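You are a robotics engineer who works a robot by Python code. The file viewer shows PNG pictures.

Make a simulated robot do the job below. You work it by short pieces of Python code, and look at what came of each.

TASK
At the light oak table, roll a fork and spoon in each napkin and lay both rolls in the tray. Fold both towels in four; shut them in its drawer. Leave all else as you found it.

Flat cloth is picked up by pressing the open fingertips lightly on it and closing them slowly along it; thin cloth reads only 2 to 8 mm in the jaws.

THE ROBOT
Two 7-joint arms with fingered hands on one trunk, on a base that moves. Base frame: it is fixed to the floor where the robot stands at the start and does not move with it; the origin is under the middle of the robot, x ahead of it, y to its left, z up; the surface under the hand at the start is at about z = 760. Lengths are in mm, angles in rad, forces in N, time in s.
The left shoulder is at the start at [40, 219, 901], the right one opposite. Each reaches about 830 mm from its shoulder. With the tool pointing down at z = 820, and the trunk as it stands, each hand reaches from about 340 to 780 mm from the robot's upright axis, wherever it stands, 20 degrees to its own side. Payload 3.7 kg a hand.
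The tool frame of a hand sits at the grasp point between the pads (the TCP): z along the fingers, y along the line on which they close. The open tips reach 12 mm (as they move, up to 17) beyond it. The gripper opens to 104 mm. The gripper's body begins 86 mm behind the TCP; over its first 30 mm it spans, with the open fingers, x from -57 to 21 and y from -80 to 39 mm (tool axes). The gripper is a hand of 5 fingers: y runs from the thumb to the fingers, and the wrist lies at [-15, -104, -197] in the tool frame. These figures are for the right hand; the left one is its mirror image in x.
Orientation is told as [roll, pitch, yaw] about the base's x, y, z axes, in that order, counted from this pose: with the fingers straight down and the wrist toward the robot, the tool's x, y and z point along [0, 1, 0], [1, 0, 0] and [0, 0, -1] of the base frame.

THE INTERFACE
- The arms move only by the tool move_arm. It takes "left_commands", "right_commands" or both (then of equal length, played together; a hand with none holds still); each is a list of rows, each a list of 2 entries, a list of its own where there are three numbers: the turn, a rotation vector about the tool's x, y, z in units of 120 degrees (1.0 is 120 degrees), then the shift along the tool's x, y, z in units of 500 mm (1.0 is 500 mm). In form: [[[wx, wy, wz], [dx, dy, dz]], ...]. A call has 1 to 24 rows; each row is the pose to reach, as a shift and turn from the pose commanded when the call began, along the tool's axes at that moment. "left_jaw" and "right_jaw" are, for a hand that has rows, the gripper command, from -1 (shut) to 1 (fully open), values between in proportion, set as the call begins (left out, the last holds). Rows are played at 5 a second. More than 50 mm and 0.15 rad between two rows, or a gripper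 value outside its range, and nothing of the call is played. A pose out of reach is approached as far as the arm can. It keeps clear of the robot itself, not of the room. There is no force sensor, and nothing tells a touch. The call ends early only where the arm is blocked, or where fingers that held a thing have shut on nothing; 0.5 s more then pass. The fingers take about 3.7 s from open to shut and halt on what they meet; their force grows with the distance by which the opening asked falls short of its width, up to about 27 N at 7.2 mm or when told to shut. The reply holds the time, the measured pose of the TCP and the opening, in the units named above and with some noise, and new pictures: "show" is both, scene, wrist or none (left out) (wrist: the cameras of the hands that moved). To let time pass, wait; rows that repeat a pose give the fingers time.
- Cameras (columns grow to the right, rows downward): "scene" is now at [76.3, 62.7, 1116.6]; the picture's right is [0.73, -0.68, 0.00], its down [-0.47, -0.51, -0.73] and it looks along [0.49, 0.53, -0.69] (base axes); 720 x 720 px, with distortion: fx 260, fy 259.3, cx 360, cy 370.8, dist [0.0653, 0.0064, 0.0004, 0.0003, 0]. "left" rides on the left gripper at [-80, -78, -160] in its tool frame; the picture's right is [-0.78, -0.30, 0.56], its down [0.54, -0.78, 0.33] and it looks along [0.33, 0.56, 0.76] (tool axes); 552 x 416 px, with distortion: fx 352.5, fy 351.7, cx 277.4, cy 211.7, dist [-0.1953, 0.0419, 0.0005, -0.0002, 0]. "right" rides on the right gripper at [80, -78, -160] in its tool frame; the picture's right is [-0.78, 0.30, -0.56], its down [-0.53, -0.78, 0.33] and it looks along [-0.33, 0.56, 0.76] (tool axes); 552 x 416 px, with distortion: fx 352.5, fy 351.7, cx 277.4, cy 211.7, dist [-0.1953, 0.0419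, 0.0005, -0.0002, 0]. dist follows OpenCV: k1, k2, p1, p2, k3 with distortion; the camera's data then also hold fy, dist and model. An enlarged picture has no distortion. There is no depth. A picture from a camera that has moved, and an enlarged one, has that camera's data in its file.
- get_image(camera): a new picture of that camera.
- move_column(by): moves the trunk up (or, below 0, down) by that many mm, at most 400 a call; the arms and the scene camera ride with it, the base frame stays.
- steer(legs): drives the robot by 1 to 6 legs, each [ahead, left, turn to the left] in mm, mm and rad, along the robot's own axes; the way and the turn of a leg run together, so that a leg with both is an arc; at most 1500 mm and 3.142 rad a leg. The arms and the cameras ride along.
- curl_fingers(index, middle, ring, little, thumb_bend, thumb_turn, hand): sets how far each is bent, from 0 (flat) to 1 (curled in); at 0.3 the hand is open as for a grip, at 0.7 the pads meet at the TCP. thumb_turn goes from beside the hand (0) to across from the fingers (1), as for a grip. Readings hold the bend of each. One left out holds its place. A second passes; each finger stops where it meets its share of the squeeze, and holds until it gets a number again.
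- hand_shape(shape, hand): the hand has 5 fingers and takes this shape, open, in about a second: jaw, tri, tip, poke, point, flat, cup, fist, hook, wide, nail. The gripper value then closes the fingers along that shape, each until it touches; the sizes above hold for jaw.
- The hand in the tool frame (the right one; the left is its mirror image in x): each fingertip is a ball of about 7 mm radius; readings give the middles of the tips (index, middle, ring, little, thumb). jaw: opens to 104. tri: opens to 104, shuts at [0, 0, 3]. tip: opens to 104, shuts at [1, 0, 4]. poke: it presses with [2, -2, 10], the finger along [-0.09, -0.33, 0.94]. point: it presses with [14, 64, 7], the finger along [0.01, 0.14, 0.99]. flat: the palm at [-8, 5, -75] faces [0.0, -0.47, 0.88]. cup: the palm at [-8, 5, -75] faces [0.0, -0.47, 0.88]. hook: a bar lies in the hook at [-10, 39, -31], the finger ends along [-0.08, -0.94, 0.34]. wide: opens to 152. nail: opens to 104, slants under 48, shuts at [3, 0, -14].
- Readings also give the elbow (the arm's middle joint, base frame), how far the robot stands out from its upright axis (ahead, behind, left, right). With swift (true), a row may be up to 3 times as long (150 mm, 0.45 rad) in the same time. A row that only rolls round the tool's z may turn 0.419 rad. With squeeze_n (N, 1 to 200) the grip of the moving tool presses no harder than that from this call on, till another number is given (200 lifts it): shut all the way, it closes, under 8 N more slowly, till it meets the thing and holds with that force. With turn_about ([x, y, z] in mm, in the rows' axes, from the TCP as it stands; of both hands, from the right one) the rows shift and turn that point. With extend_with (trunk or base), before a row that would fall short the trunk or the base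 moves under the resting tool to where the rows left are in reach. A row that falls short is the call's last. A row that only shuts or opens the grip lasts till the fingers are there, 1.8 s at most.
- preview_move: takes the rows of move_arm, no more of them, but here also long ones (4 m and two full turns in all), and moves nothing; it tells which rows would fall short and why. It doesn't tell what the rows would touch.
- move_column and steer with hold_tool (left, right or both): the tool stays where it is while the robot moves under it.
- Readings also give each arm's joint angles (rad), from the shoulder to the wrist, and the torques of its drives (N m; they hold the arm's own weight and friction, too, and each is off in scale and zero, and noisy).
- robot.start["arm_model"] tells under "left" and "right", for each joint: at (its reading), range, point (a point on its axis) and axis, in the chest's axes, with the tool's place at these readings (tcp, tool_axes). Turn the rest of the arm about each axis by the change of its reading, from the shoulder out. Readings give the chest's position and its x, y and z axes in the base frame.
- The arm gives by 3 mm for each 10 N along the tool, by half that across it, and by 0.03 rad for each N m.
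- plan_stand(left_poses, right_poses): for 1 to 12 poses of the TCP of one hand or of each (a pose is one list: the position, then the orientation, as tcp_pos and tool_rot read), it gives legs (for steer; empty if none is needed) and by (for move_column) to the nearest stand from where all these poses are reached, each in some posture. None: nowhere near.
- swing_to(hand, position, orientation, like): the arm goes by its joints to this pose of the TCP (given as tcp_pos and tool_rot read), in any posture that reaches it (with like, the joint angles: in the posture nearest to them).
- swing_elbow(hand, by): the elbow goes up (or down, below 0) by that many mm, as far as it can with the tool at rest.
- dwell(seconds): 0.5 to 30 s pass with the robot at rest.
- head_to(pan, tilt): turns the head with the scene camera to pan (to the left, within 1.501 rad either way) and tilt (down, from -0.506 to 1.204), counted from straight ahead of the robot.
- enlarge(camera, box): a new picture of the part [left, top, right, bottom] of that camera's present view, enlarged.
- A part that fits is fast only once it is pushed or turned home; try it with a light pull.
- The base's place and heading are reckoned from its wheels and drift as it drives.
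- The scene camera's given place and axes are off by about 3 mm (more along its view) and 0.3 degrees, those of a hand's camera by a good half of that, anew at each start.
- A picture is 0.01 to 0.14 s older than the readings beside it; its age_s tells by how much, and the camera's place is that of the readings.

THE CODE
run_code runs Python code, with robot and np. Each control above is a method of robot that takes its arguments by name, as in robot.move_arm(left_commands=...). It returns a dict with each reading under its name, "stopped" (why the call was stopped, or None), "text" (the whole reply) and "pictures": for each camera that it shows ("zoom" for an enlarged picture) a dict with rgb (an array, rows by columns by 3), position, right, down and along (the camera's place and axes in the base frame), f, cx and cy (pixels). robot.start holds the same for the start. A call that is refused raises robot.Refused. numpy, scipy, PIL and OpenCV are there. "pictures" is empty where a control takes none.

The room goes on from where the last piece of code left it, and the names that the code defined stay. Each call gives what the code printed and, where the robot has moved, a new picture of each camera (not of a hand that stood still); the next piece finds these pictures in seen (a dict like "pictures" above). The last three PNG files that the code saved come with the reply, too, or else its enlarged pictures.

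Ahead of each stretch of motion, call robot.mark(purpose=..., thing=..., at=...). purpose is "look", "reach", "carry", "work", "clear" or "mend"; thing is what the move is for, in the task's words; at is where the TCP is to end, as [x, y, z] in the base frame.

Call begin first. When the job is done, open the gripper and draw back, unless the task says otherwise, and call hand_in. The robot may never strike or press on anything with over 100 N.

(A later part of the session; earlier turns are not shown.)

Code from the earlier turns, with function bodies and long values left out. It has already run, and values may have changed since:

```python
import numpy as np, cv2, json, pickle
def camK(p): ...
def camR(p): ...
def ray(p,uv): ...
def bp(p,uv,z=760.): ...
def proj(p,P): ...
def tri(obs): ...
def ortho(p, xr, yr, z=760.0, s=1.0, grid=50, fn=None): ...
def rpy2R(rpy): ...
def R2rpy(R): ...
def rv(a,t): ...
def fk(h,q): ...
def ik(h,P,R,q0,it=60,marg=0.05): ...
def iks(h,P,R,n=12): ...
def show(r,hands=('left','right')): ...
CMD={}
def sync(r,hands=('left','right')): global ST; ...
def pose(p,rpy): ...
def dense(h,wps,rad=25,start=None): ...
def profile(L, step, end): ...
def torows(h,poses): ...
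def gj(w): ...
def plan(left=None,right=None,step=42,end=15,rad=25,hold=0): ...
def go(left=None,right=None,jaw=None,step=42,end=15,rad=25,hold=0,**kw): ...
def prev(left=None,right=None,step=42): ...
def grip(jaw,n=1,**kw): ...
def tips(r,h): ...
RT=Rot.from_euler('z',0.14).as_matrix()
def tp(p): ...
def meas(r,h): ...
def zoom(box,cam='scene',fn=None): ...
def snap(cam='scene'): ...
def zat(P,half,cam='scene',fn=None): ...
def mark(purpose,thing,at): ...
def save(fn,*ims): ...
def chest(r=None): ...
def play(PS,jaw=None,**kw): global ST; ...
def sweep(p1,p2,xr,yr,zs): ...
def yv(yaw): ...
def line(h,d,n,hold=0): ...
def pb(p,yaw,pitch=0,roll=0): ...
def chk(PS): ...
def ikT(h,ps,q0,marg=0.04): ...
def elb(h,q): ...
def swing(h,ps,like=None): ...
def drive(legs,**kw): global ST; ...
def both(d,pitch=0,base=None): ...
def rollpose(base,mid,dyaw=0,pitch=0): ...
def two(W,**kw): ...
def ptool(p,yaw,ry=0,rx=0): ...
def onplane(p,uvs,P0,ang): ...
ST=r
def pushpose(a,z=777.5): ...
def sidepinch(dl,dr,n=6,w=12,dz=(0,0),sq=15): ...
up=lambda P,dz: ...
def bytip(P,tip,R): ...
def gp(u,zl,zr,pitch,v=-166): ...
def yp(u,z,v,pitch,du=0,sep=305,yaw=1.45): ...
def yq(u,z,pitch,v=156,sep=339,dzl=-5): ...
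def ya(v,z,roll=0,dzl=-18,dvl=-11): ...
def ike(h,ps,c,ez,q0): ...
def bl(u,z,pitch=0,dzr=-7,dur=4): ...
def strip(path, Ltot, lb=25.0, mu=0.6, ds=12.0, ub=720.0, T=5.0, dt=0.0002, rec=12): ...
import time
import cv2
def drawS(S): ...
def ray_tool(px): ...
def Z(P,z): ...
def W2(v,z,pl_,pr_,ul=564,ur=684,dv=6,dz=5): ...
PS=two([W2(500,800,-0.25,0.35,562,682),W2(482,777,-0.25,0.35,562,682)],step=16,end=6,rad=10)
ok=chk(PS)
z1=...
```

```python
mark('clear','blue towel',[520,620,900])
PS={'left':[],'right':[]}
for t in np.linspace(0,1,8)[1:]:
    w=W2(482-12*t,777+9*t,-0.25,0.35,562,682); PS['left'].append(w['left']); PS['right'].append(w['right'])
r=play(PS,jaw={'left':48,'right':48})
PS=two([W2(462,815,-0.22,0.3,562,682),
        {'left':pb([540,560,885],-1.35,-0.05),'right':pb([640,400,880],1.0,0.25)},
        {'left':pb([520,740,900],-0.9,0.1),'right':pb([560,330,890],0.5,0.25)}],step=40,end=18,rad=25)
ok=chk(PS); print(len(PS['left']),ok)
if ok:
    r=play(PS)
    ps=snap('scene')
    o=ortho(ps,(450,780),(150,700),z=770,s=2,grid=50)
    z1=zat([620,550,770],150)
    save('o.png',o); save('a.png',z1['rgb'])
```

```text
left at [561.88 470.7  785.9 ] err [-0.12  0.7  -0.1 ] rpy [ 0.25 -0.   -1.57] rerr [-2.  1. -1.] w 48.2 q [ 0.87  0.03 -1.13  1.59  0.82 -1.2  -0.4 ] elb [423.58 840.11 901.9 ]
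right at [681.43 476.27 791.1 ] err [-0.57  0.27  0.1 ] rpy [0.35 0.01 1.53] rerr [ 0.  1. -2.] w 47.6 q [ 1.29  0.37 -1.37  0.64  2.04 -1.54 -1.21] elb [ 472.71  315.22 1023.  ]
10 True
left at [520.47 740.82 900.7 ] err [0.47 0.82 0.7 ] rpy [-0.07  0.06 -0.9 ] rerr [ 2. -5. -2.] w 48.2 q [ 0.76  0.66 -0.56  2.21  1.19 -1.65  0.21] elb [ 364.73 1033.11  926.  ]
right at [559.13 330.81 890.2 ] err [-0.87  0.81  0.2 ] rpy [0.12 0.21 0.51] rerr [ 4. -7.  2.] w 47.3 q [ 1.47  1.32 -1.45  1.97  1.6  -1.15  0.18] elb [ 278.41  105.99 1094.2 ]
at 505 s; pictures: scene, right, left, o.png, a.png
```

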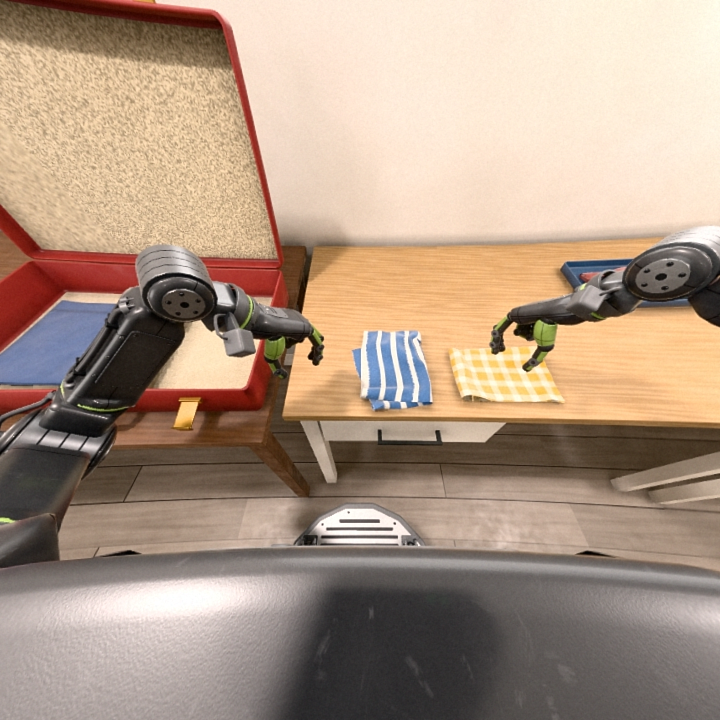

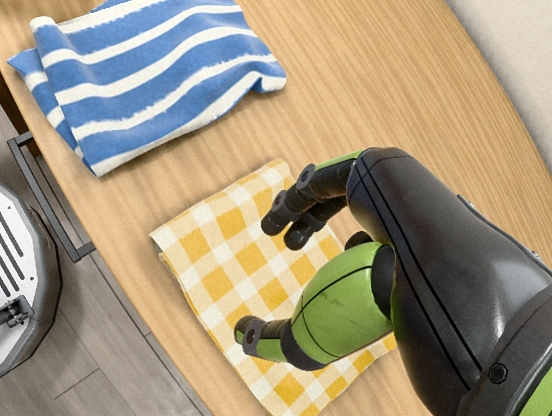

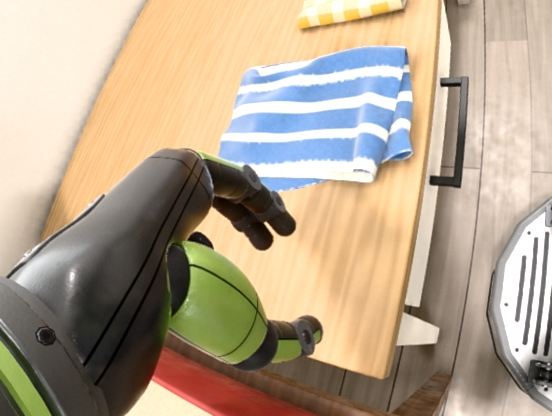

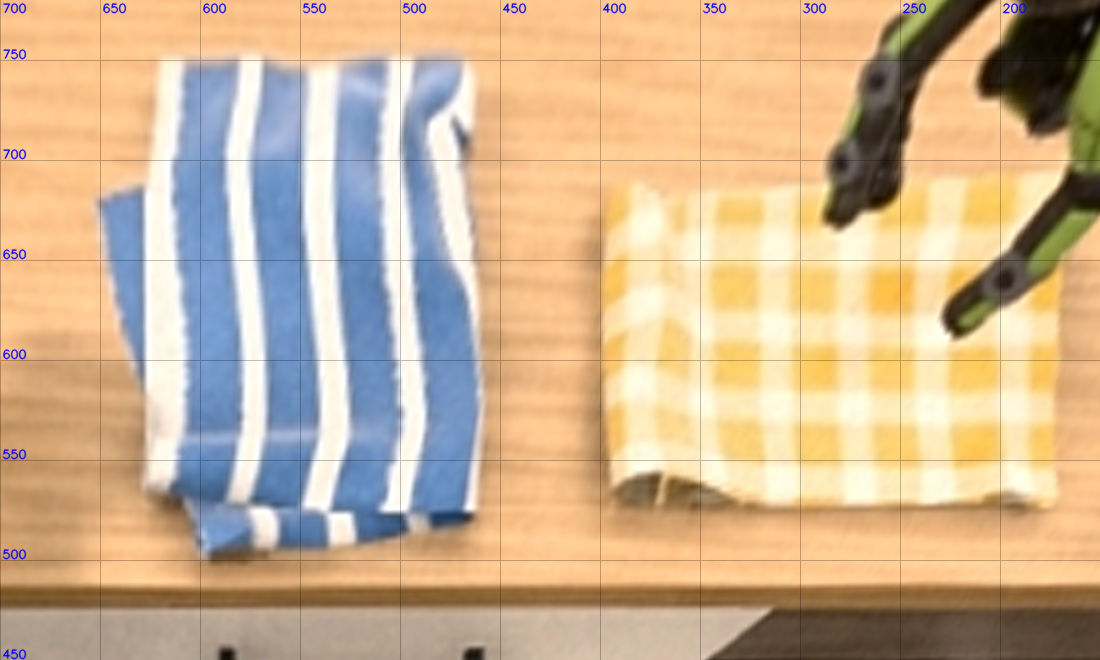

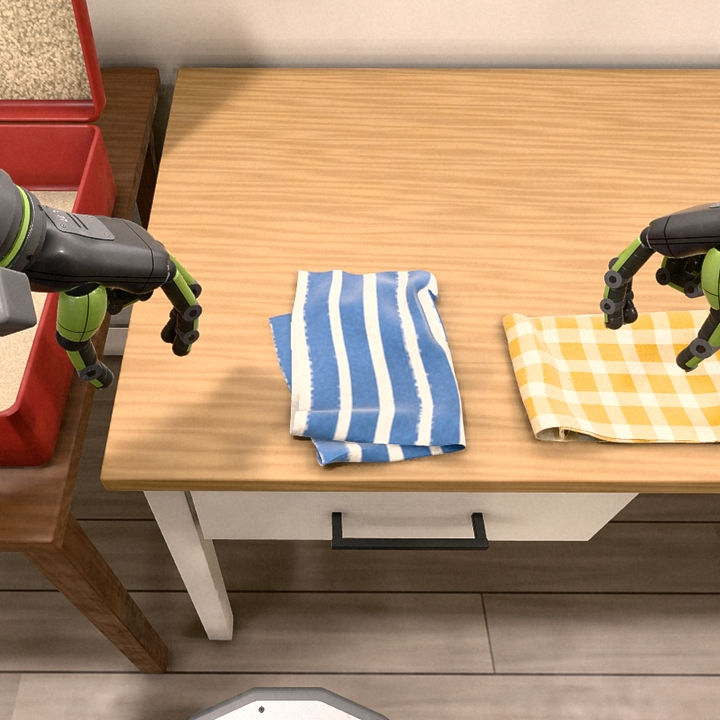

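```python
from scipy.spatial.transform import Rotation as Rot
print(RT, ST['text'][:3000])
R0=np.array([[0,1,0],[1,0,0],[0,0,-1.]]).T
print([k for k in ST.keys()])
```

```text
[[ 0.99 -0.14  0.  ]
 [ 0.14  0.99  0.  ]
 [ 0.    0.    1.  ]] clock: 504.8
left_tcp_pos: [412.0, 806.2, 900.7]
left_tool_rot: [-0.073, 0.061, -0.764]
left_gripper_width: 48.2
left_shape: tri
left_bend: [0.51, 0.52, 0.95, 0.96, 0.51, 1.0]
left_fingertips: [[-9.0, 30.2, 3.6], [9.0, 30.9, 4.1], [25.4, -7.6, -56.0], [37.4, -8.9, -62.0], [-0.4, -32.3, 2.5]]
left_joint angles: [0.761, 0.658, -0.562, 2.213, 1.19, -1.653, 0.211]
left_joint torques: [7.51, 5.05, 4.23, 3.03, 0.01, 0.29, 0.0]
left_elbow: [217.0, 1073.9, 926.0]
right_tcp_pos: [507.5, 405.6, 890.2]
right_tool_rot: [0.122, 0.211, 0.655]
right_gripper_width: 47.3
right_shape: tri
right_bend: [0.51, 0.52, 0.95, 0.96, 0.53, 1.0]
right_fingertips: [[9.4, 30.4, 2.9], [-8.9, 31.1, 4.5], [-25.6, -6.7, -55.8], [-35.5, -8.0, -61.6], [0.1, -32.6, 2.7]]
right_joint angles: [1.473, 1.323, -1.452, 1.967, 1.6, -1.154, 0.18]
right_joint torques: [8.7, 1.56, 6.89, -0.64, 0.06, 0.41, -0.06]
right_elbow: [260.9, 143.8, 1094.2]
left joints allow a turn about the tool's z of: [3.316, -2.443]
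right joints allow a turn about the tool's z of: [2.967, -2.967]
trunk travel left (down, up): [-339.0, 133.0]
robot x, y, heading: [51.8, 638.9, 0.143]
stands out: [490.0, 380.0, 480.0, 590.0]
chest position: [50.1, 639.1, 1100.5]
chest axes: [[0.9892, 0.1464, -0.001], [-0.1464, 0.9892, 0.0008], [0.0011, -0.0006, 1.0]]
head pan, tilt: [-0.002, 0.951]
['stopped', 'text', 'clock', 'left_tcp_pos', 'left_tool_rot', 'left_gripper_width', 'left_shape', 'left_bend', 'left_fingertips', 'left_joint angles', 'left_joint torques', 'left_elbow', 'right_tcp_pos', 'right_tool_rot', 'right_gripper_width', 'right_shape', 'right_bend', 'right_fingertips', 'right_joint angles', 'right_joint torques', 'right_elbow', "left joints allow a turn about the tool's z of", "right joints allow a turn about the tool's z of", 'trunk travel left (down, up)', 'robot x, y, heading', 'stands out', 'chest position', 'chest axes', 'head pan, tilt', 'pictures']
at 505 s; pictures: none, as the robot has not moved
```

```python
def told(ps):
    p,R=ps; Rb=RT@R@R0.T
    return [float(x) for x in RT@np.array(p,float)]+[float(x) for x in Rot.from_matrix(Rb).as_euler('xyz')]
print(told(CMD['left']))
C0=chest()[0].copy()
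def reach(h,rel,yaw,pitch=0,dzc=0):
    ps=pb([C0[0]+rel[0],C0[1]+rel[1],rel[2]-dzc],yaw,pitch)
    a=robot.plan_stand(**{h+'_poses':[told(ps)]})
    return a
a=reach('right',(240,-250,620),0); print({k:v for k,v in a.items() if k!='pictures'})
```

```text
[411.6504131938363, 805.3222568123545, 900.0, -0.07843361504201374, 0.06209734799042943, -0.7624372909980054]
{'stopped': None, 'text': 'legs: []\nby: 0.0', 'legs': [], 'by': 0.0}
at 505 s; pictures: scene
```

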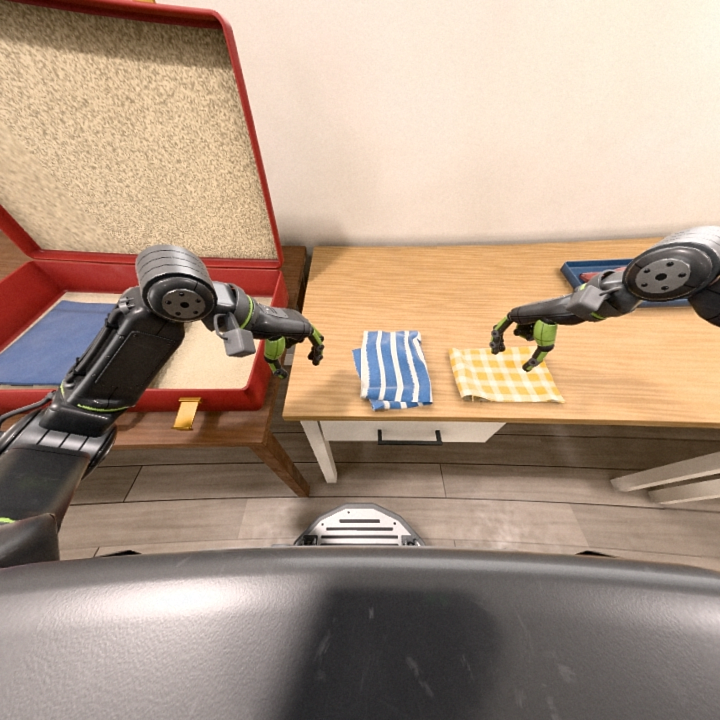

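```python
def tab(h,z,yaw,pitch,us,vs):
    print(h,'z',z,'yaw',yaw,'pitch',pitch,'v:',vs)
    for u in us:
        row=[]
        for v in vs:
            try:
                a=reach(h,(u,v,z),yaw,pitch)
                if a['legs'] is None: row.append('  none')
                elif len(a['legs'])==0: row.append('%6s'%('ok' if abs(a['by'])<1 else 'c%d'%a['by']))
                else: row.append('  base')
            except Exception as e: row.append('   err')
        print('%4d'%u,''.join(row))
t0=time.time()
tab('right',680,0,0.3,[150,200,250,300,460,560],[-300,-220,-150,-80,0])
tab('right',615,0,0.0,[200,250,300,400],[-330,-240,-150,-50])
tab('right',615,1.57,0.0,[300,380,450],[-330,-240,-150,-50,50])
print(time.time()-t0)
```

```text
right z 680 yaw 0 pitch 0.3 v: [-300, -220, -150, -80, 0]
 150     ok  c100  c100    ok    ok
 200     ok    ok    ok    ok    ok
 250     ok    ok    ok    ok    ok
 300     ok    ok    ok    ok    ok
 460     ok    ok    ok    ok    ok
 560   base c-100 c-100  base  base
right z 615 yaw 0 pitch 0.0 v: [-330, -240, -150, -50]
 200     ok    ok    ok    ok
 250     ok    ok    ok    ok
 300     ok    ok    ok    ok
 400     ok    ok    ok    ok
right z 615 yaw 1.57 pitch 0.0 v: [-330, -240, -150, -50, 50]
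 300     ok    ok    ok    ok    ok
 380  c-100    ok    ok    ok    ok
 450  c-200 c-100 c-100 c-100 c-100
6.525595188140869
at 505 s; pictures: scene
```

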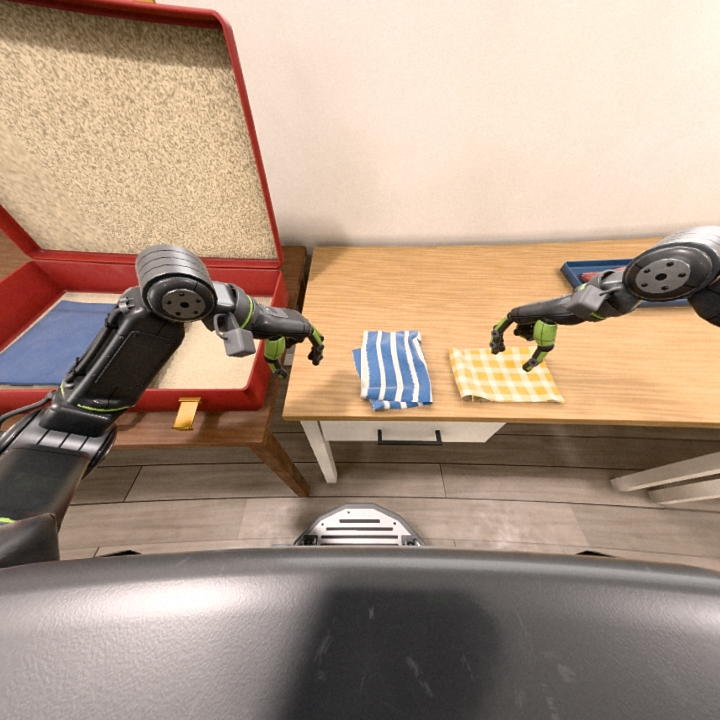

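```python
z1=zoom([370,410,450,460],'scene'); z3=zoom([390,60,510,200],'left'); z2=zoom([0,120,130,280],'right')
save('a.png',z1['rgb']); save('b.png',z3['rgb']); save('c.png',z2['rgb'])
```

```text
at 505 s; pictures: a.png, b.png, c.png
```

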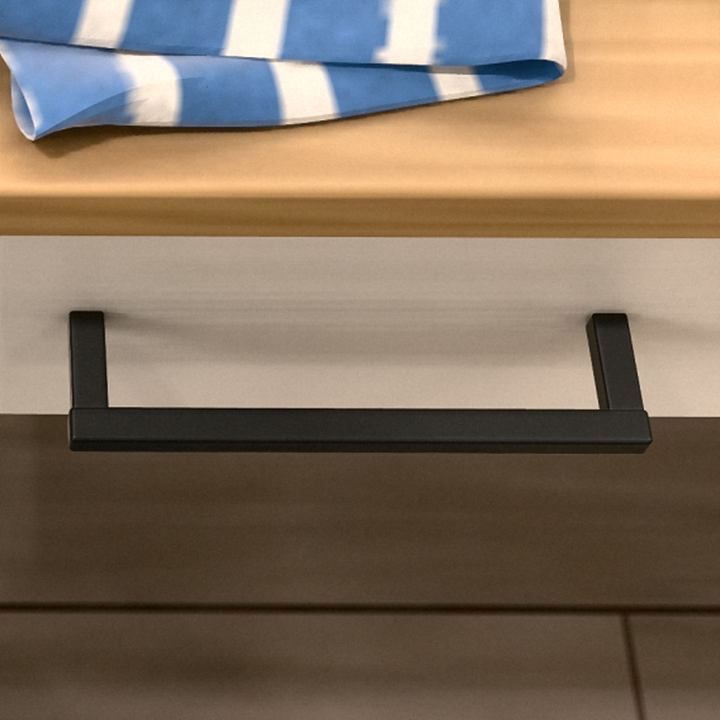

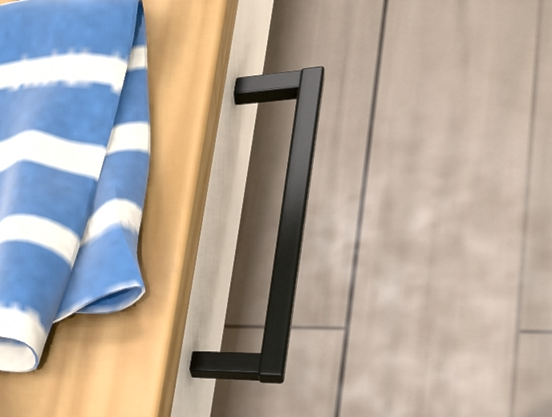

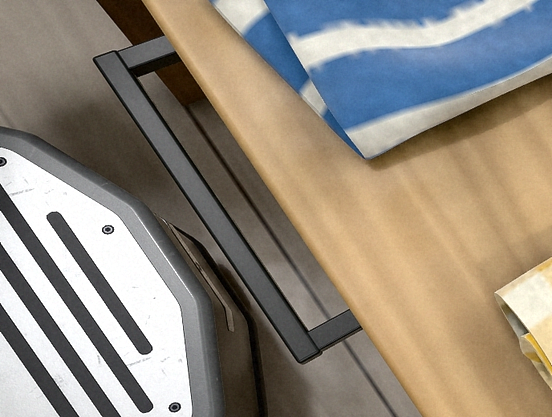

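```python
print('L front top',tri([(z1,(70,443)),(z2,(94,58))]), tri([(z1,(70,443)),(z3,(283,374))]))
print('R front top',tri([(z1,(651,444)),(z2,(300,363))]), tri([(z1,(651,444)),(z3,(324,67))]))
print('R back top',tri([(z1,(646,411)),(z2,(321,352))]), tri([(z1,(646,411)),(z3,(302,69))]))
print('post R root',tri([(z1,(625,314)),(z3,(236,79))]),'post L root',tri([(z1,(70,312)),(z3,(192,365))]))
print('L front bottom', tri([(z1,(71,451)),(z3,(282,382))]))
for n,im in (('right',z2),('left',z3),('scene',z1)): print(n,im['position'])
```

```text
L front top (array([459.5 , 584.2 , 669.59]), [0.12305335361911138, 0.12305335361908917]) (array([453.73, 586.48, 680.34]), [2.3777306372632627, 2.377730637263317])
R front top (array([460.5 , 425.52, 669.45]), [0.3283917139462048, 0.3283917139461539]) (array([455.6 , 428.55, 672.11]), [3.988020757301617, 3.9880207573013795])
R back top (array([469.57, 425.33, 669.91]), [0.2215550580806447, 0.22155505808063272]) (array([464.58, 428.44, 672.42]), [4.123446360119247, 4.123446360119335])
post R root (array([492.61, 429.27, 671.82]), [4.389185293259258, 4.389185293259258]) post L root (array([488.63, 585.7 , 684.64]), [2.876808772410319, 2.8768087724104374])
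L front bottom (array([454.62, 585.9 , 670.86]), [2.7429608258887104, 2.74296082588882])
right [ 494.43  362.55 1071.8 ]
left [ 424.85  751.67 1071.6 ]
scene [ 231.65  626.2  1301.7 ]
at 505 s; pictures: none, as the robot has not moved
```

```python
th=0.68; zd=np.array([np.sin(th),0,-np.cos(th)])
HB=np.array([465,505,664.5]); HG=HB+6*zd
def prev(PS):
    return chk(PS)
for uend in (340,300,270):
    PS=plan(right=[pb([440,420,860],0.15,0.45),pb(HG-75*zd,0,th),pb(HG,0,th),pb([uend,505,HG[2]],0,th)],step=48,end=40,rad=10)
    print(uend,len(PS['right']),chk(PS))
```

```text
340 12 True
300 13 True
270 14 True
at 505 s; pictures: scene
```

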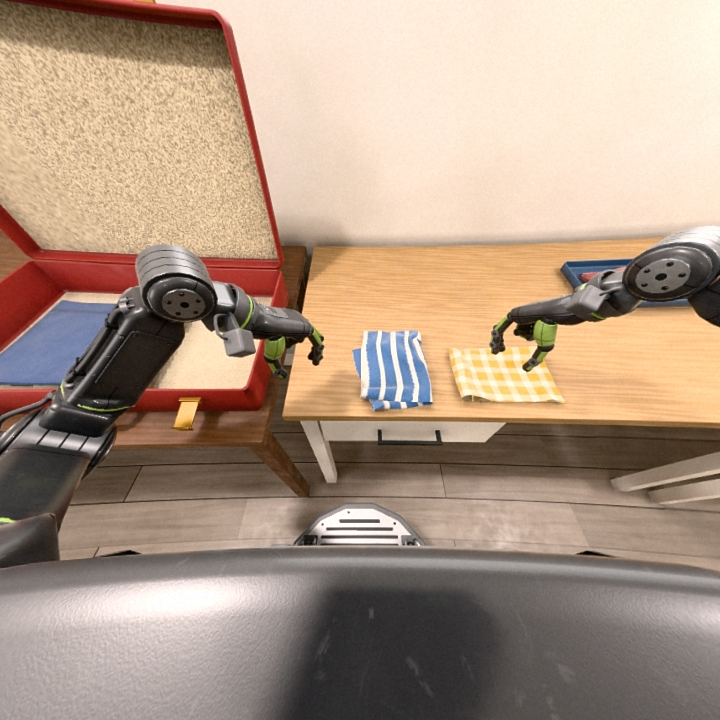

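```python
PS=plan(right=[pb([445,420,850],0.15,0.45),pb(HG-85*zd,0,th),pb(HG-42*zd,0,th)],step=42,end=12,rad=25)
ok=chk(PS); print(ok)
if ok:
    mark('reach','drawer',HG)
    r=play(PS,jaw={'right':30})
    pr=snap('right'); ps=snap('scene')
    im=pr['rgb'].copy()
    for P in ([460,584,669.5],[460,425.5,669.5],[470,425.5,669.5],[470,584,669.5],[465,505,669.5]):
        q=np.ravel(proj(pr,np.array(P,float))); cv2.circle(im,(int(round(q[0])),int(round(q[1]))),2,(255,0,0),-1)
    save('a.png',cv2.resize(im,None,fx=2,fy=2)); print(tips(r,'right'))
```

```text
True
STOPPED stopped in row 11 (right hand): the arm was blocked; the commanded pose is now the measured one
clock: 507.9
left_tcp_pos: [410.8, 805.9, 900.5]
left_tool_rot: [-0.073, 0.061, -0.768]
left_gripper_width: 48.2
left_shape: tri
left_bend: [0.51, 0.52, 0.95, 0.96, 0.51, 1.0]
left_fingertips: [[-9.0, 30.2, 3.6], [9.0, 30.9, 4.1], [25.4, -7.6, -56.0], [37.4, -8.9, -62.0], [-0.4, -32.3, 2.5]]
left_joint angles: [0.761, 0.658, -0.564, 2.213, 1.189, -1.655, 0.209]
left_joint torques: [7.7, 4.86, 3.54, 2.71, 0.05, 0.32, 0.08]
left_elbow: [217.0, 1073.0, 925.9]
right_tcp_pos: [332.2, 562.3, 708.2]
right_tool_rot: [0.009, 0.614, 0.133]
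right_gripper_width: 28.6
right_shape: tri
right_bend: [0.59, 0.
right at [407.41 510.44 708.2 ] err [0. 0. 0.] rpy [ 0.01  0.61 -0.01] rerr [0. 0. 0.] w 28.6 q [ 1.15  0.74 -1.76  2.17  1.01 -1.36  1.54] elb [404.12 209.76 996.9 ]
[[422.46 518.47 692.83]
 [422.25 500.97 693.07]
 [433.95 484.85 757.73]
 [435.98 474.2  761.76]
 [387.21 510.11 718.77]]
at 508 s; pictures: scene, right, a.png
```

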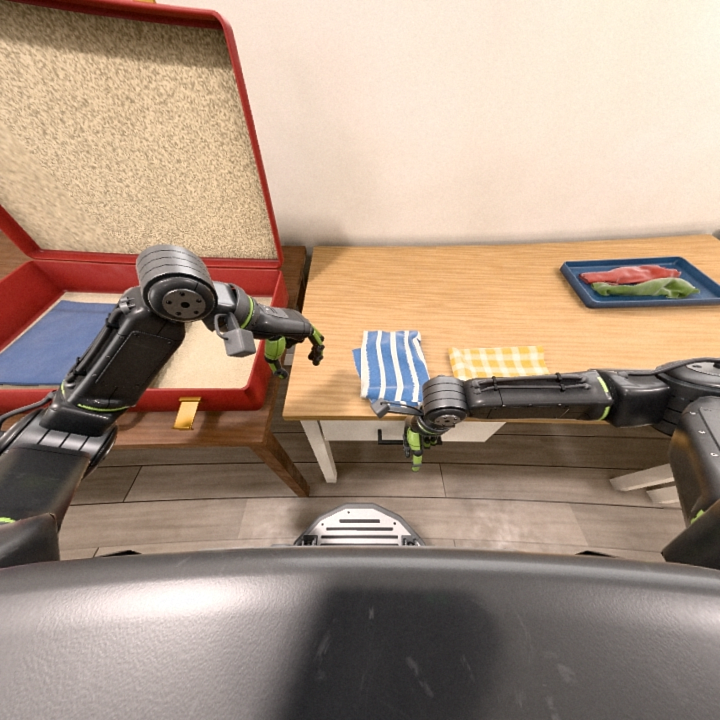

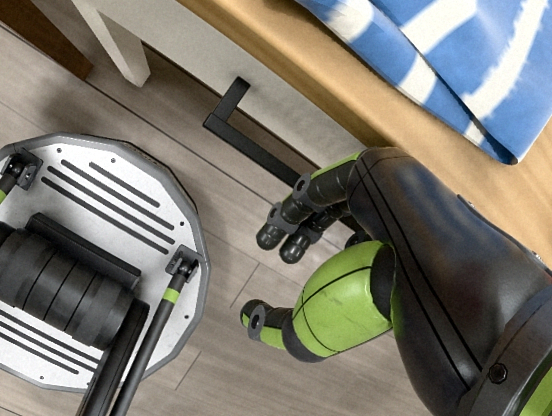

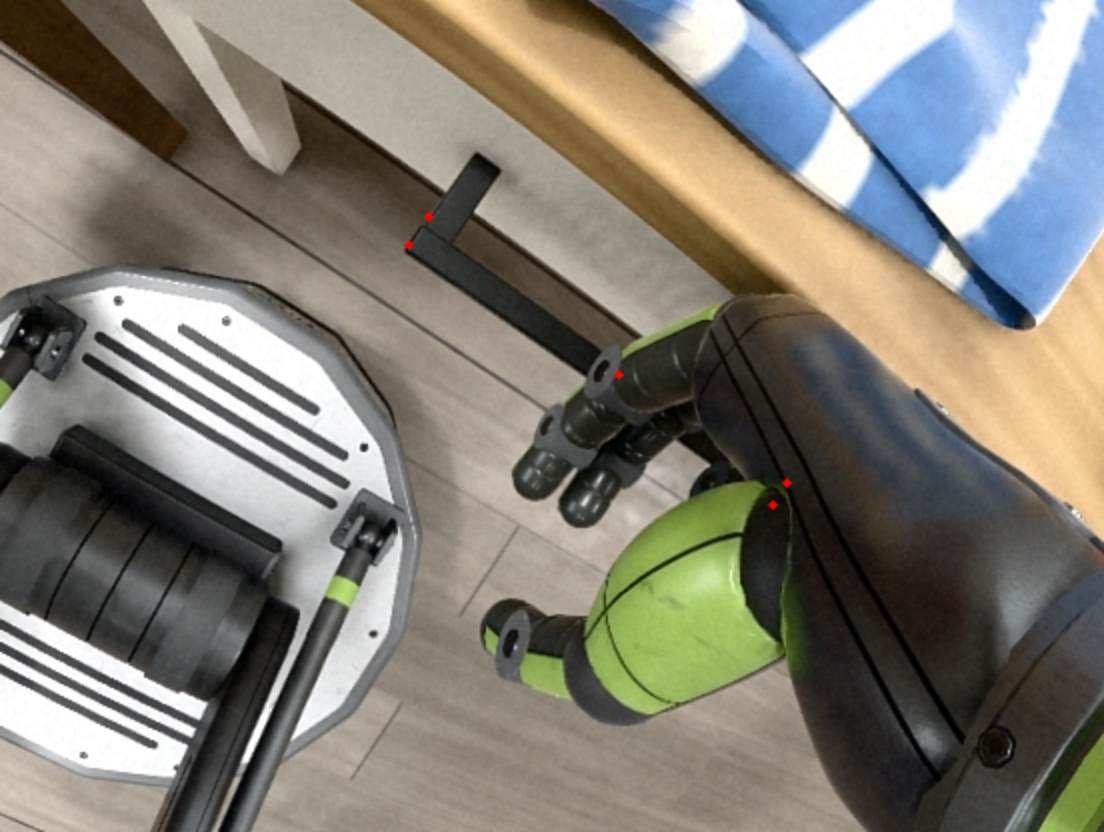

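```python
print(r['text'][:200]); print(CMD['right'][0])
p_,R_=pb(HG,0,-th); print(R_.round(2))
for uend in (340,300,270):
    PS=plan(right=[pb([395,507,722],0,0.1),pb(HG-75*zd,0,-th),pb(HG,0,-th),pb([uend,505,HG[2]],0,-th)],step=48,end=40,rad=10)
    print(uend,len(PS['right']),chk(PS))
```

```text
clock: 507.9
left_tcp_pos: [410.8, 805.9, 900.5]
left_tool_rot: [-0.073, 0.061, -0.768]
left_gripper_width: 48.2
left_shape: tri
left_bend: [0.51, 0.52, 0.95, 0.96, 0.51, 1.0]
left_fingertips: [[-9.0,
[407.41 510.44 708.2 ]
[[ 0.    0.78  0.63]
 [ 1.    0.    0.  ]
 [ 0.    0.63 -0.78]]
340 14 True
300 14 True
right hand would fall short: row 15 (row 15: the arm would meet the robot's body; short by 5.0 mm and 0.0 rad; the last pose is in reach with the trunk moved by 50.0 mm; with extend_with the robot looks for a place from which the rows are in reach)
right fingertips at the last pose, as now bent (base frame): [[215.0, 546.0, 673.0], [218.0, 529.0, 673.0], [162.0, 505.0, 701.0], [159.0, 494.0, 706.0], [182.0, 534.0, 646.0]]
270 15 False
at 508 s; pictures: scene
```

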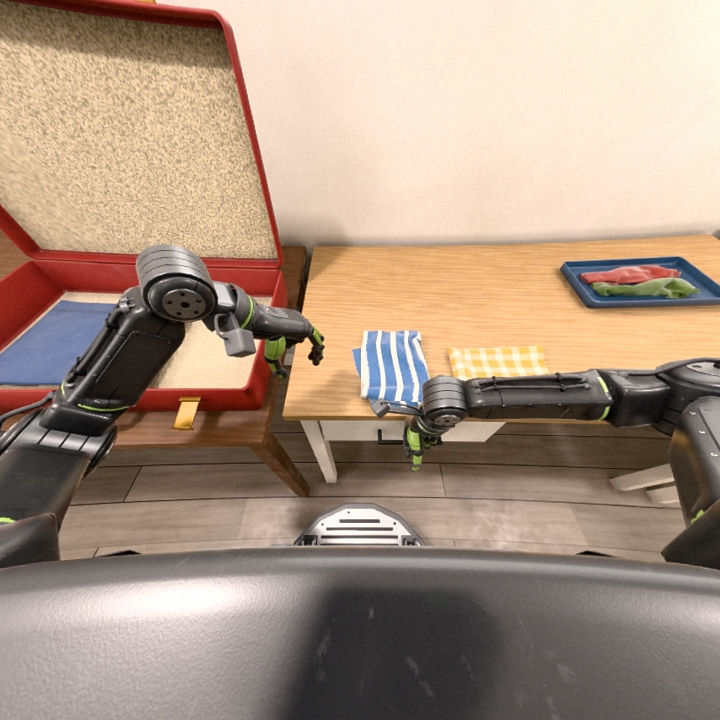

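```python
def body(h,ps,w=30):
    s=1 if h=='right' else -1; a=w/2+7
    pts={'ftip':[(s*9,a,4,7),(-s*9,a,4,7)],'pip':[(s*9,a+26,-42,10),(-s*9,a+26,-42,10)],'knuck':[(s*12,40,-95,13),(-s*46,40,-95,13)],'curl':[(-s*36,-8,-62,9),(-s*46,25,-62,10)],
         'ttip':[(0,-a,3,7)],'tbase':[(0,-52,-70,17),(s*3,-55,-110,22)],'wrist':[(-s*15,-104,-197,50)],'cam':[(s*80,-78,-160,30)]}
    return {k:[(ps[0]+ps[1]@np.array(q[:3],float),q[3]) for q in v] for k,v in pts.items()}
def clear_box(h,poses,lo,hi,w=30):
    lo=np.array(lo,float); hi=np.array(hi,float); out={}
    for ps in poses:
        for k,v in body(h,ps,w).items():
            for P,rr in v:
                d=np.linalg.norm(np.maximum(np.maximum(lo-P,P-hi),0))-rr; out[k]=min(out.get(k,1e9),round(float(d)))
    return out
TOP=([487,-500,740],[1100,805,765]); FRONT=([498,289,590],[516,720,736])
PS=plan(right=[pb([397,507,722],0,0.1),pb(HG-75*zd,0,-th),pb(HG-36*zd,0,-th)],step=42,end=12,rad=15)
print(clear_box('right',PS['right'],*TOP)); print(clear_box('right',[pb(HG,0,-th)],*TOP)); print(clear_box('right',[pb(HG,0,-th)],*FRONT))
ok=chk(PS); print(ok)
if ok:
    mark('mend','drawer',HG-36*zd)
    r=play(PS)
    pr=snap('right')
    im=pr['rgb'].copy()
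    for P in ([460,584,669.5],[460,425.5,669.5],[470,425.5,669.5],[470,584,669.5],[465,505,669.5]):
        q=np.ravel(proj(pr,np.array(P,float))); cv2.circle(im,(int(round(q[0])),int(round(q[1]))),2,(255,0,0),-1)
    save('a.png',cv2.resize(im,None,fx=2,fy=2)); print(tips(r,'right'))
```

```text
{'ftip': 36, 'pip': 14, 'knuck': -8, 'curl': 18, 'ttip': 80, 'tbase': 76, 'wrist': 130, 'cam': 108}
{'ftip': 62, 'pip': 9, 'knuck': 34, 'curl': 31, 'ttip': 95, 'tbase': 101, 'wrist': 173, 'cam': 150}
{'ftip': 3, 'pip': 8, 'knuck': 49, 'curl': 39, 'ttip': 37, 'tbase': 97, 'wrist': 184, 'cam': 160}
True
right at [446.98 503.15 688.8 ] err [ 0.85 -1.85  0.97] rpy [ 0.   -0.67 -0.01] rerr [ 3. 12. -4.] w 28.3 q [ 0.57  0.68 -2.01  2.1  -0.96 -1.75  1.92] elb [310.89 221.79 879.9 ]
[[466.06 511.15 698.75]
 [465.65 493.65 698.81]
 [406.89 478.27 728.61]
 [403.53 467.67 731.82]
 [431.1  502.76 672.44]]
at 512 s; pictures: scene, right, a.png
```

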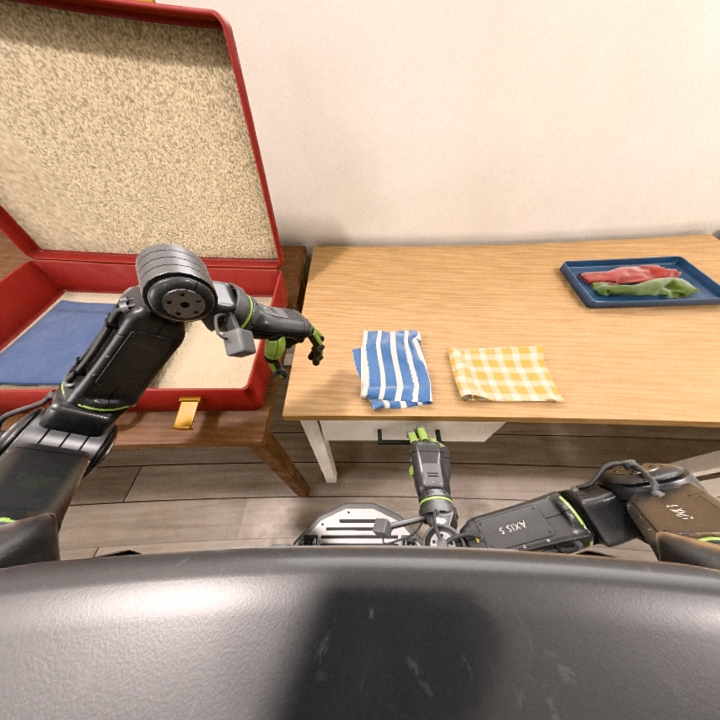

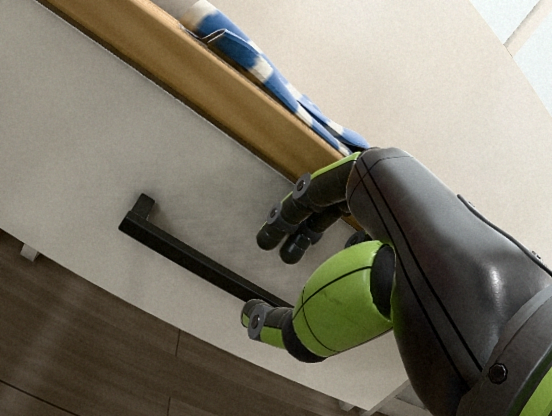

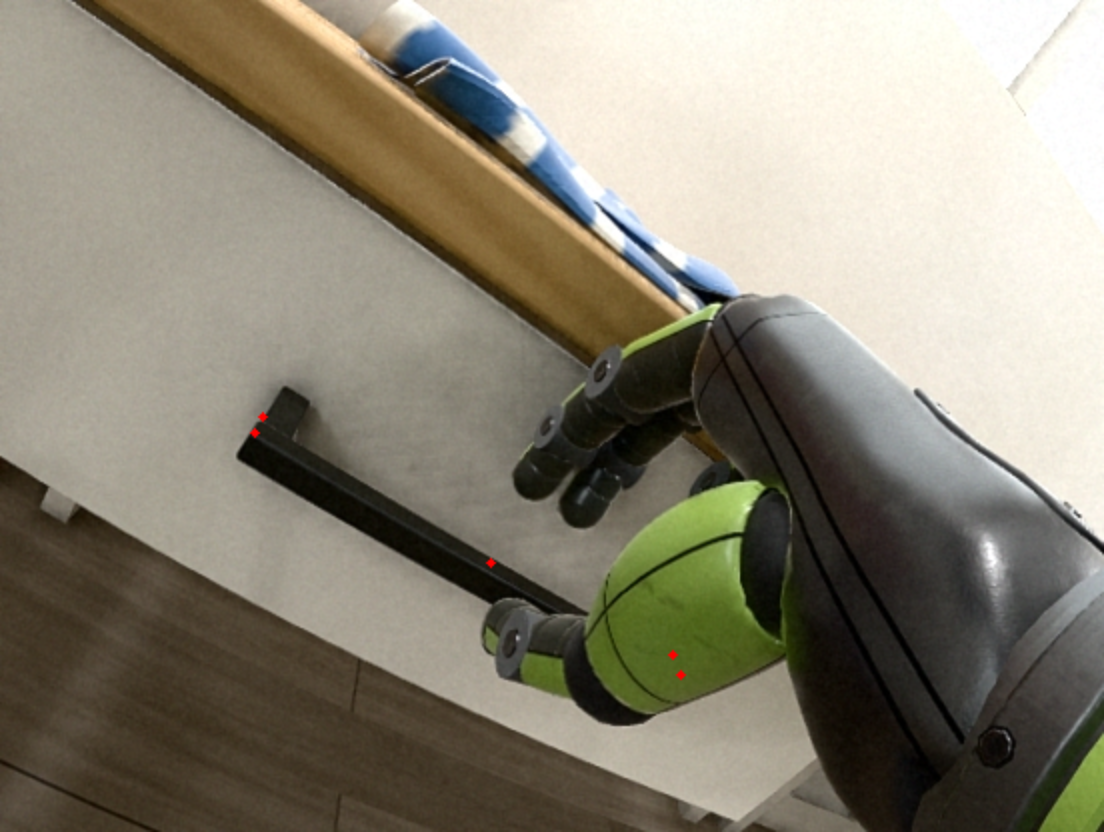

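```python
HG=HB+5.5*zd+np.array([-0.5,0,-1])
mark('reach','drawer',HG)
PS=plan(right=[pb(HG,0,-th)],step=14,end=6)
r=play(PS)
r=grip({'right':0},n=2,squeeze_n=40)
print(tips(r,'right')); z2=zoom([170,170,370,370],'right'); save('a.png',z2['rgb'])
```

```text
right at [466.47 503.13 660.2 ] err [-1.49 -1.87  0.98] rpy [ 0.   -0.67 -0.01] rerr [ 3.  8. -4.] w 28.0 q [ 0.56  0.66 -1.97  1.98 -0.94 -1.68  1.99] elb [313.07 228.65 876.1 ]
right at [469.98 502.94 657.3 ] err [ 2.02 -2.06 -1.92] rpy [ 0.   -0.67 -0.01] rerr [ 2. 11. -7.] w 0.6 q [ 0.57  0.66 -1.97  1.97 -0.93 -1.67  2.  ] elb [313.2  229.54 876.1 ]
[[475.47 512.   655.62]
 [472.72 492.42 657.59]
 [426.32 478.65 700.63]
 [421.83 467.27 704.89]
 [464.47 503.6  649.76]]
at 515 s; pictures: scene, right, a.png
```

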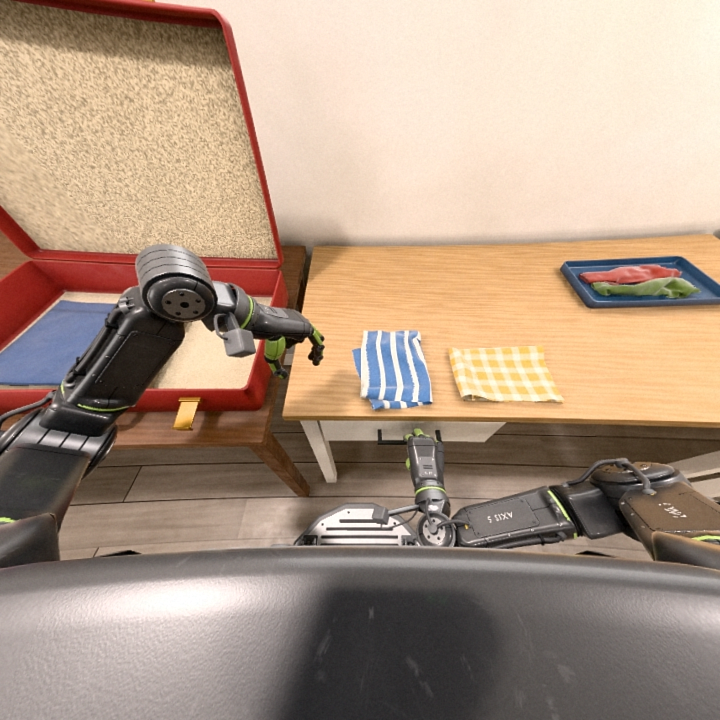

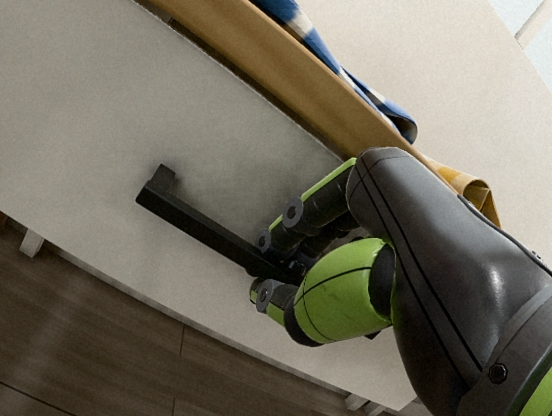

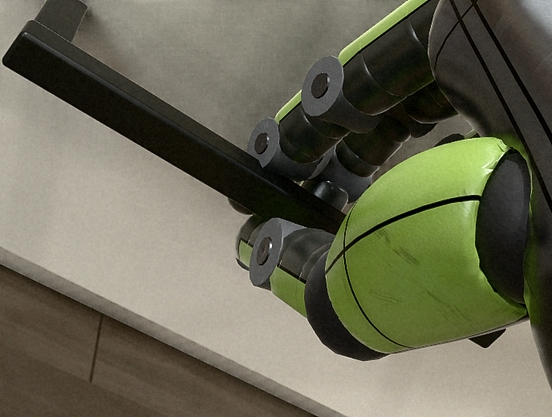

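```python
HG=np.array([469,503.5,658.5])
mark('work','drawer',[HG[0]-80,HG[1],HG[2]])
PS=plan(right=[pb(HG+[-8,0,0],0,-th),pb(HG+[-80,0,0],0,-th)],step=12,end=8)
print(len(PS['right']))
r=play(PS); print(r['right_joint torques'])
```

```text
8
right at [392.93 502.28 656.3 ] err [ 3.93 -1.22 -2.2 ] rpy [ 0.01 -0.67 -0.01] rerr [ 4. 10. -6.] w 0.0 q [ 0.31  0.68 -1.92  2.   -1.16 -1.72  1.94] elb [252.88 222.89 853.9 ]
[0.94, 5.35, 0.57, 6.62, -2.06, -1.29, -0.18]
at 517 s; pictures: scene, right
```

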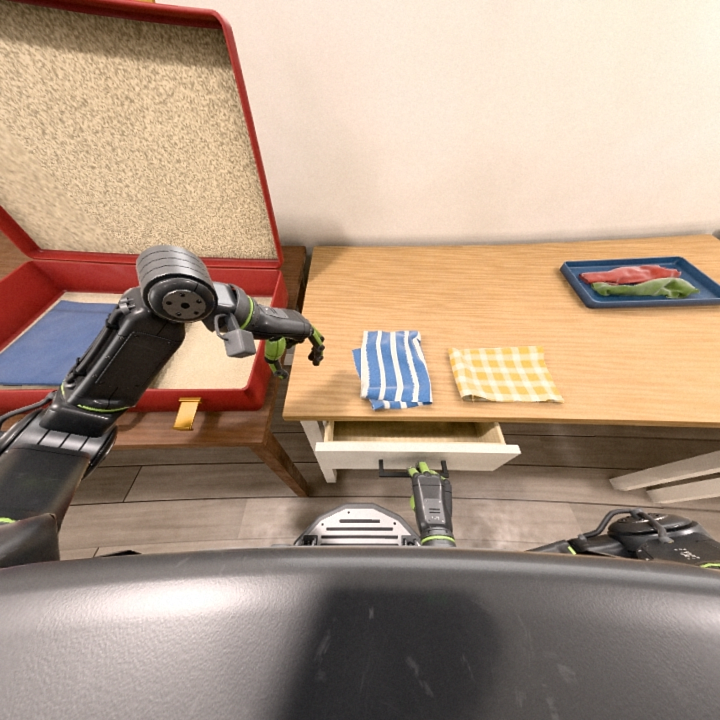

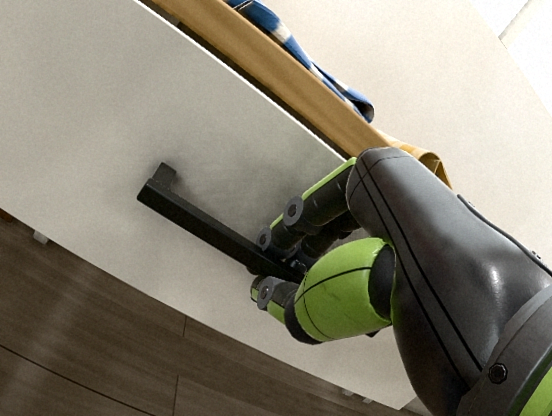

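```python
mark('work','drawer',[HG[0]-205,HG[1],HG[2]])
r=drive([[-125,0,0]]); sync(ST)
print(chest()[0],CMD['right'][0],ST['right_joint torques'])
ps=snap('scene'); z1=zoom([290,380,560,560],'scene'); save('a.png',z1['rgb'])
```

```text
None base [ 15.63 626.85   0.  ] hd 0.003999999999999976 chest [  16.05  625.58 1101.1 ] {'left': array([-3.5 , -0.37,  1.1 ]), 'right': array([-2.86, -2.01, -2.2 ])} 48.2 0.0
[  16.05  625.58 1101.1 ] [266.66 501.29 656.3 ] [6.17, 3.76, 4.13, 6.73, -3.69, -1.45, 0.01]
at 519 s; pictures: scene, right, left, a.png
```

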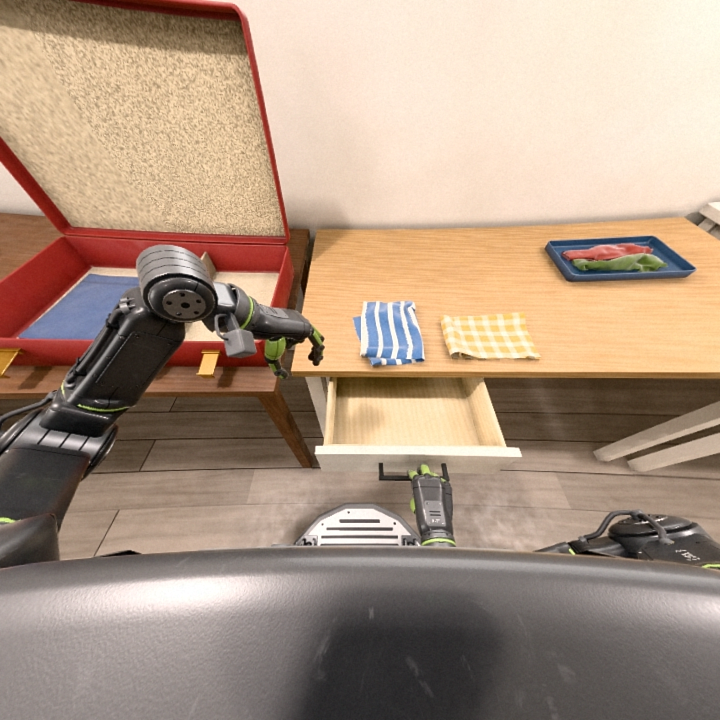

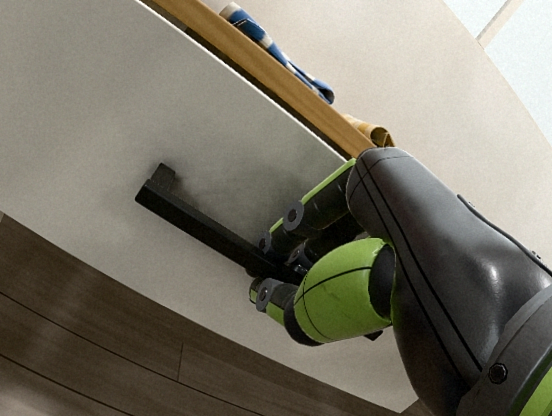

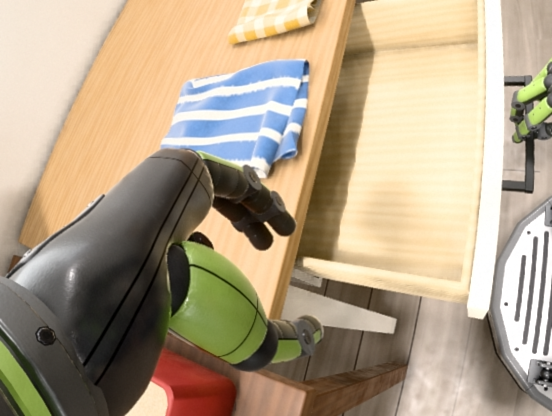

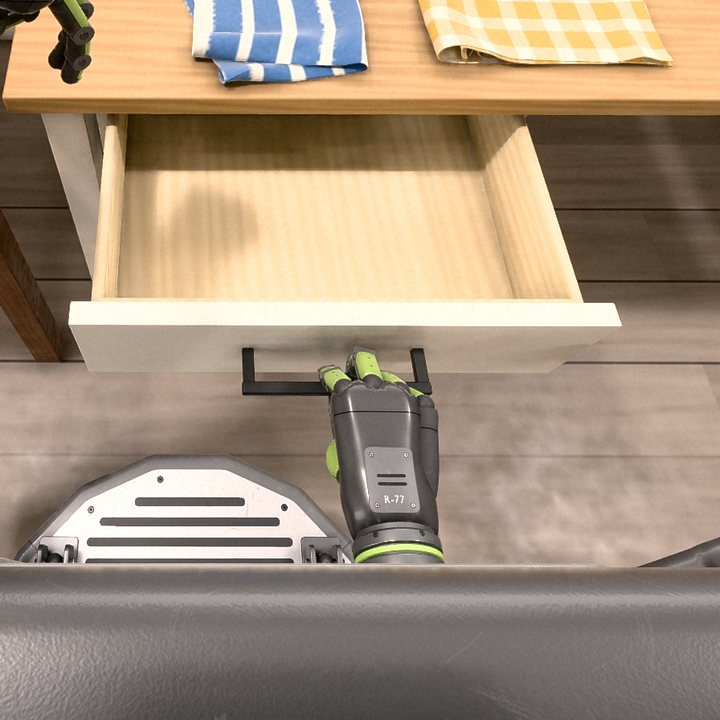

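```python
p0=np.array([263,502,658.]); 
mark('work','drawer',[163,502,658])
for u in (213,163):
    PS=plan(right=[pb([u,502,658],0,-th)],step=10,end=8)
    if not chk(PS): break
    r=play(PS); m=meas(r,'right')[0]; print(r['right_joint torques'])
    if r['stopped'] or m[0]-u>8: break
z1=zoom([290,360,570,560],'scene'); save('a.png',z1['rgb'])
```

```text
right at [218.07 500.47 654.7 ] err [ 5.07 -1.53 -3.3 ] rpy [ 0.   -0.68 -0.01] rerr [ 3. -4. -4.] w 0.0 q [ 0.11  0.69 -1.85  1.97 -1.34 -1.73  1.92] elb [ 79.5  220.16 846.  ]
[-1.74, 1.93, -1.88, 7.59, -2.95, -0.46, -0.06]
right at [168.42 500.7  654.2 ] err [ 5.42 -1.3  -3.8 ] rpy [ 0.   -0.68 -0.01] rerr [ 2. -4. -5.] w 0.6 q [-0.09  0.69 -1.78  1.93 -1.5  -1.73  1.92] elb [ 31.3  220.69 844.8 ]
[-5.39, 2.45, -3.63, 7.52, -3.12, -0.46, 0.01]
at 522 s; pictures: scene, right, a.png
```

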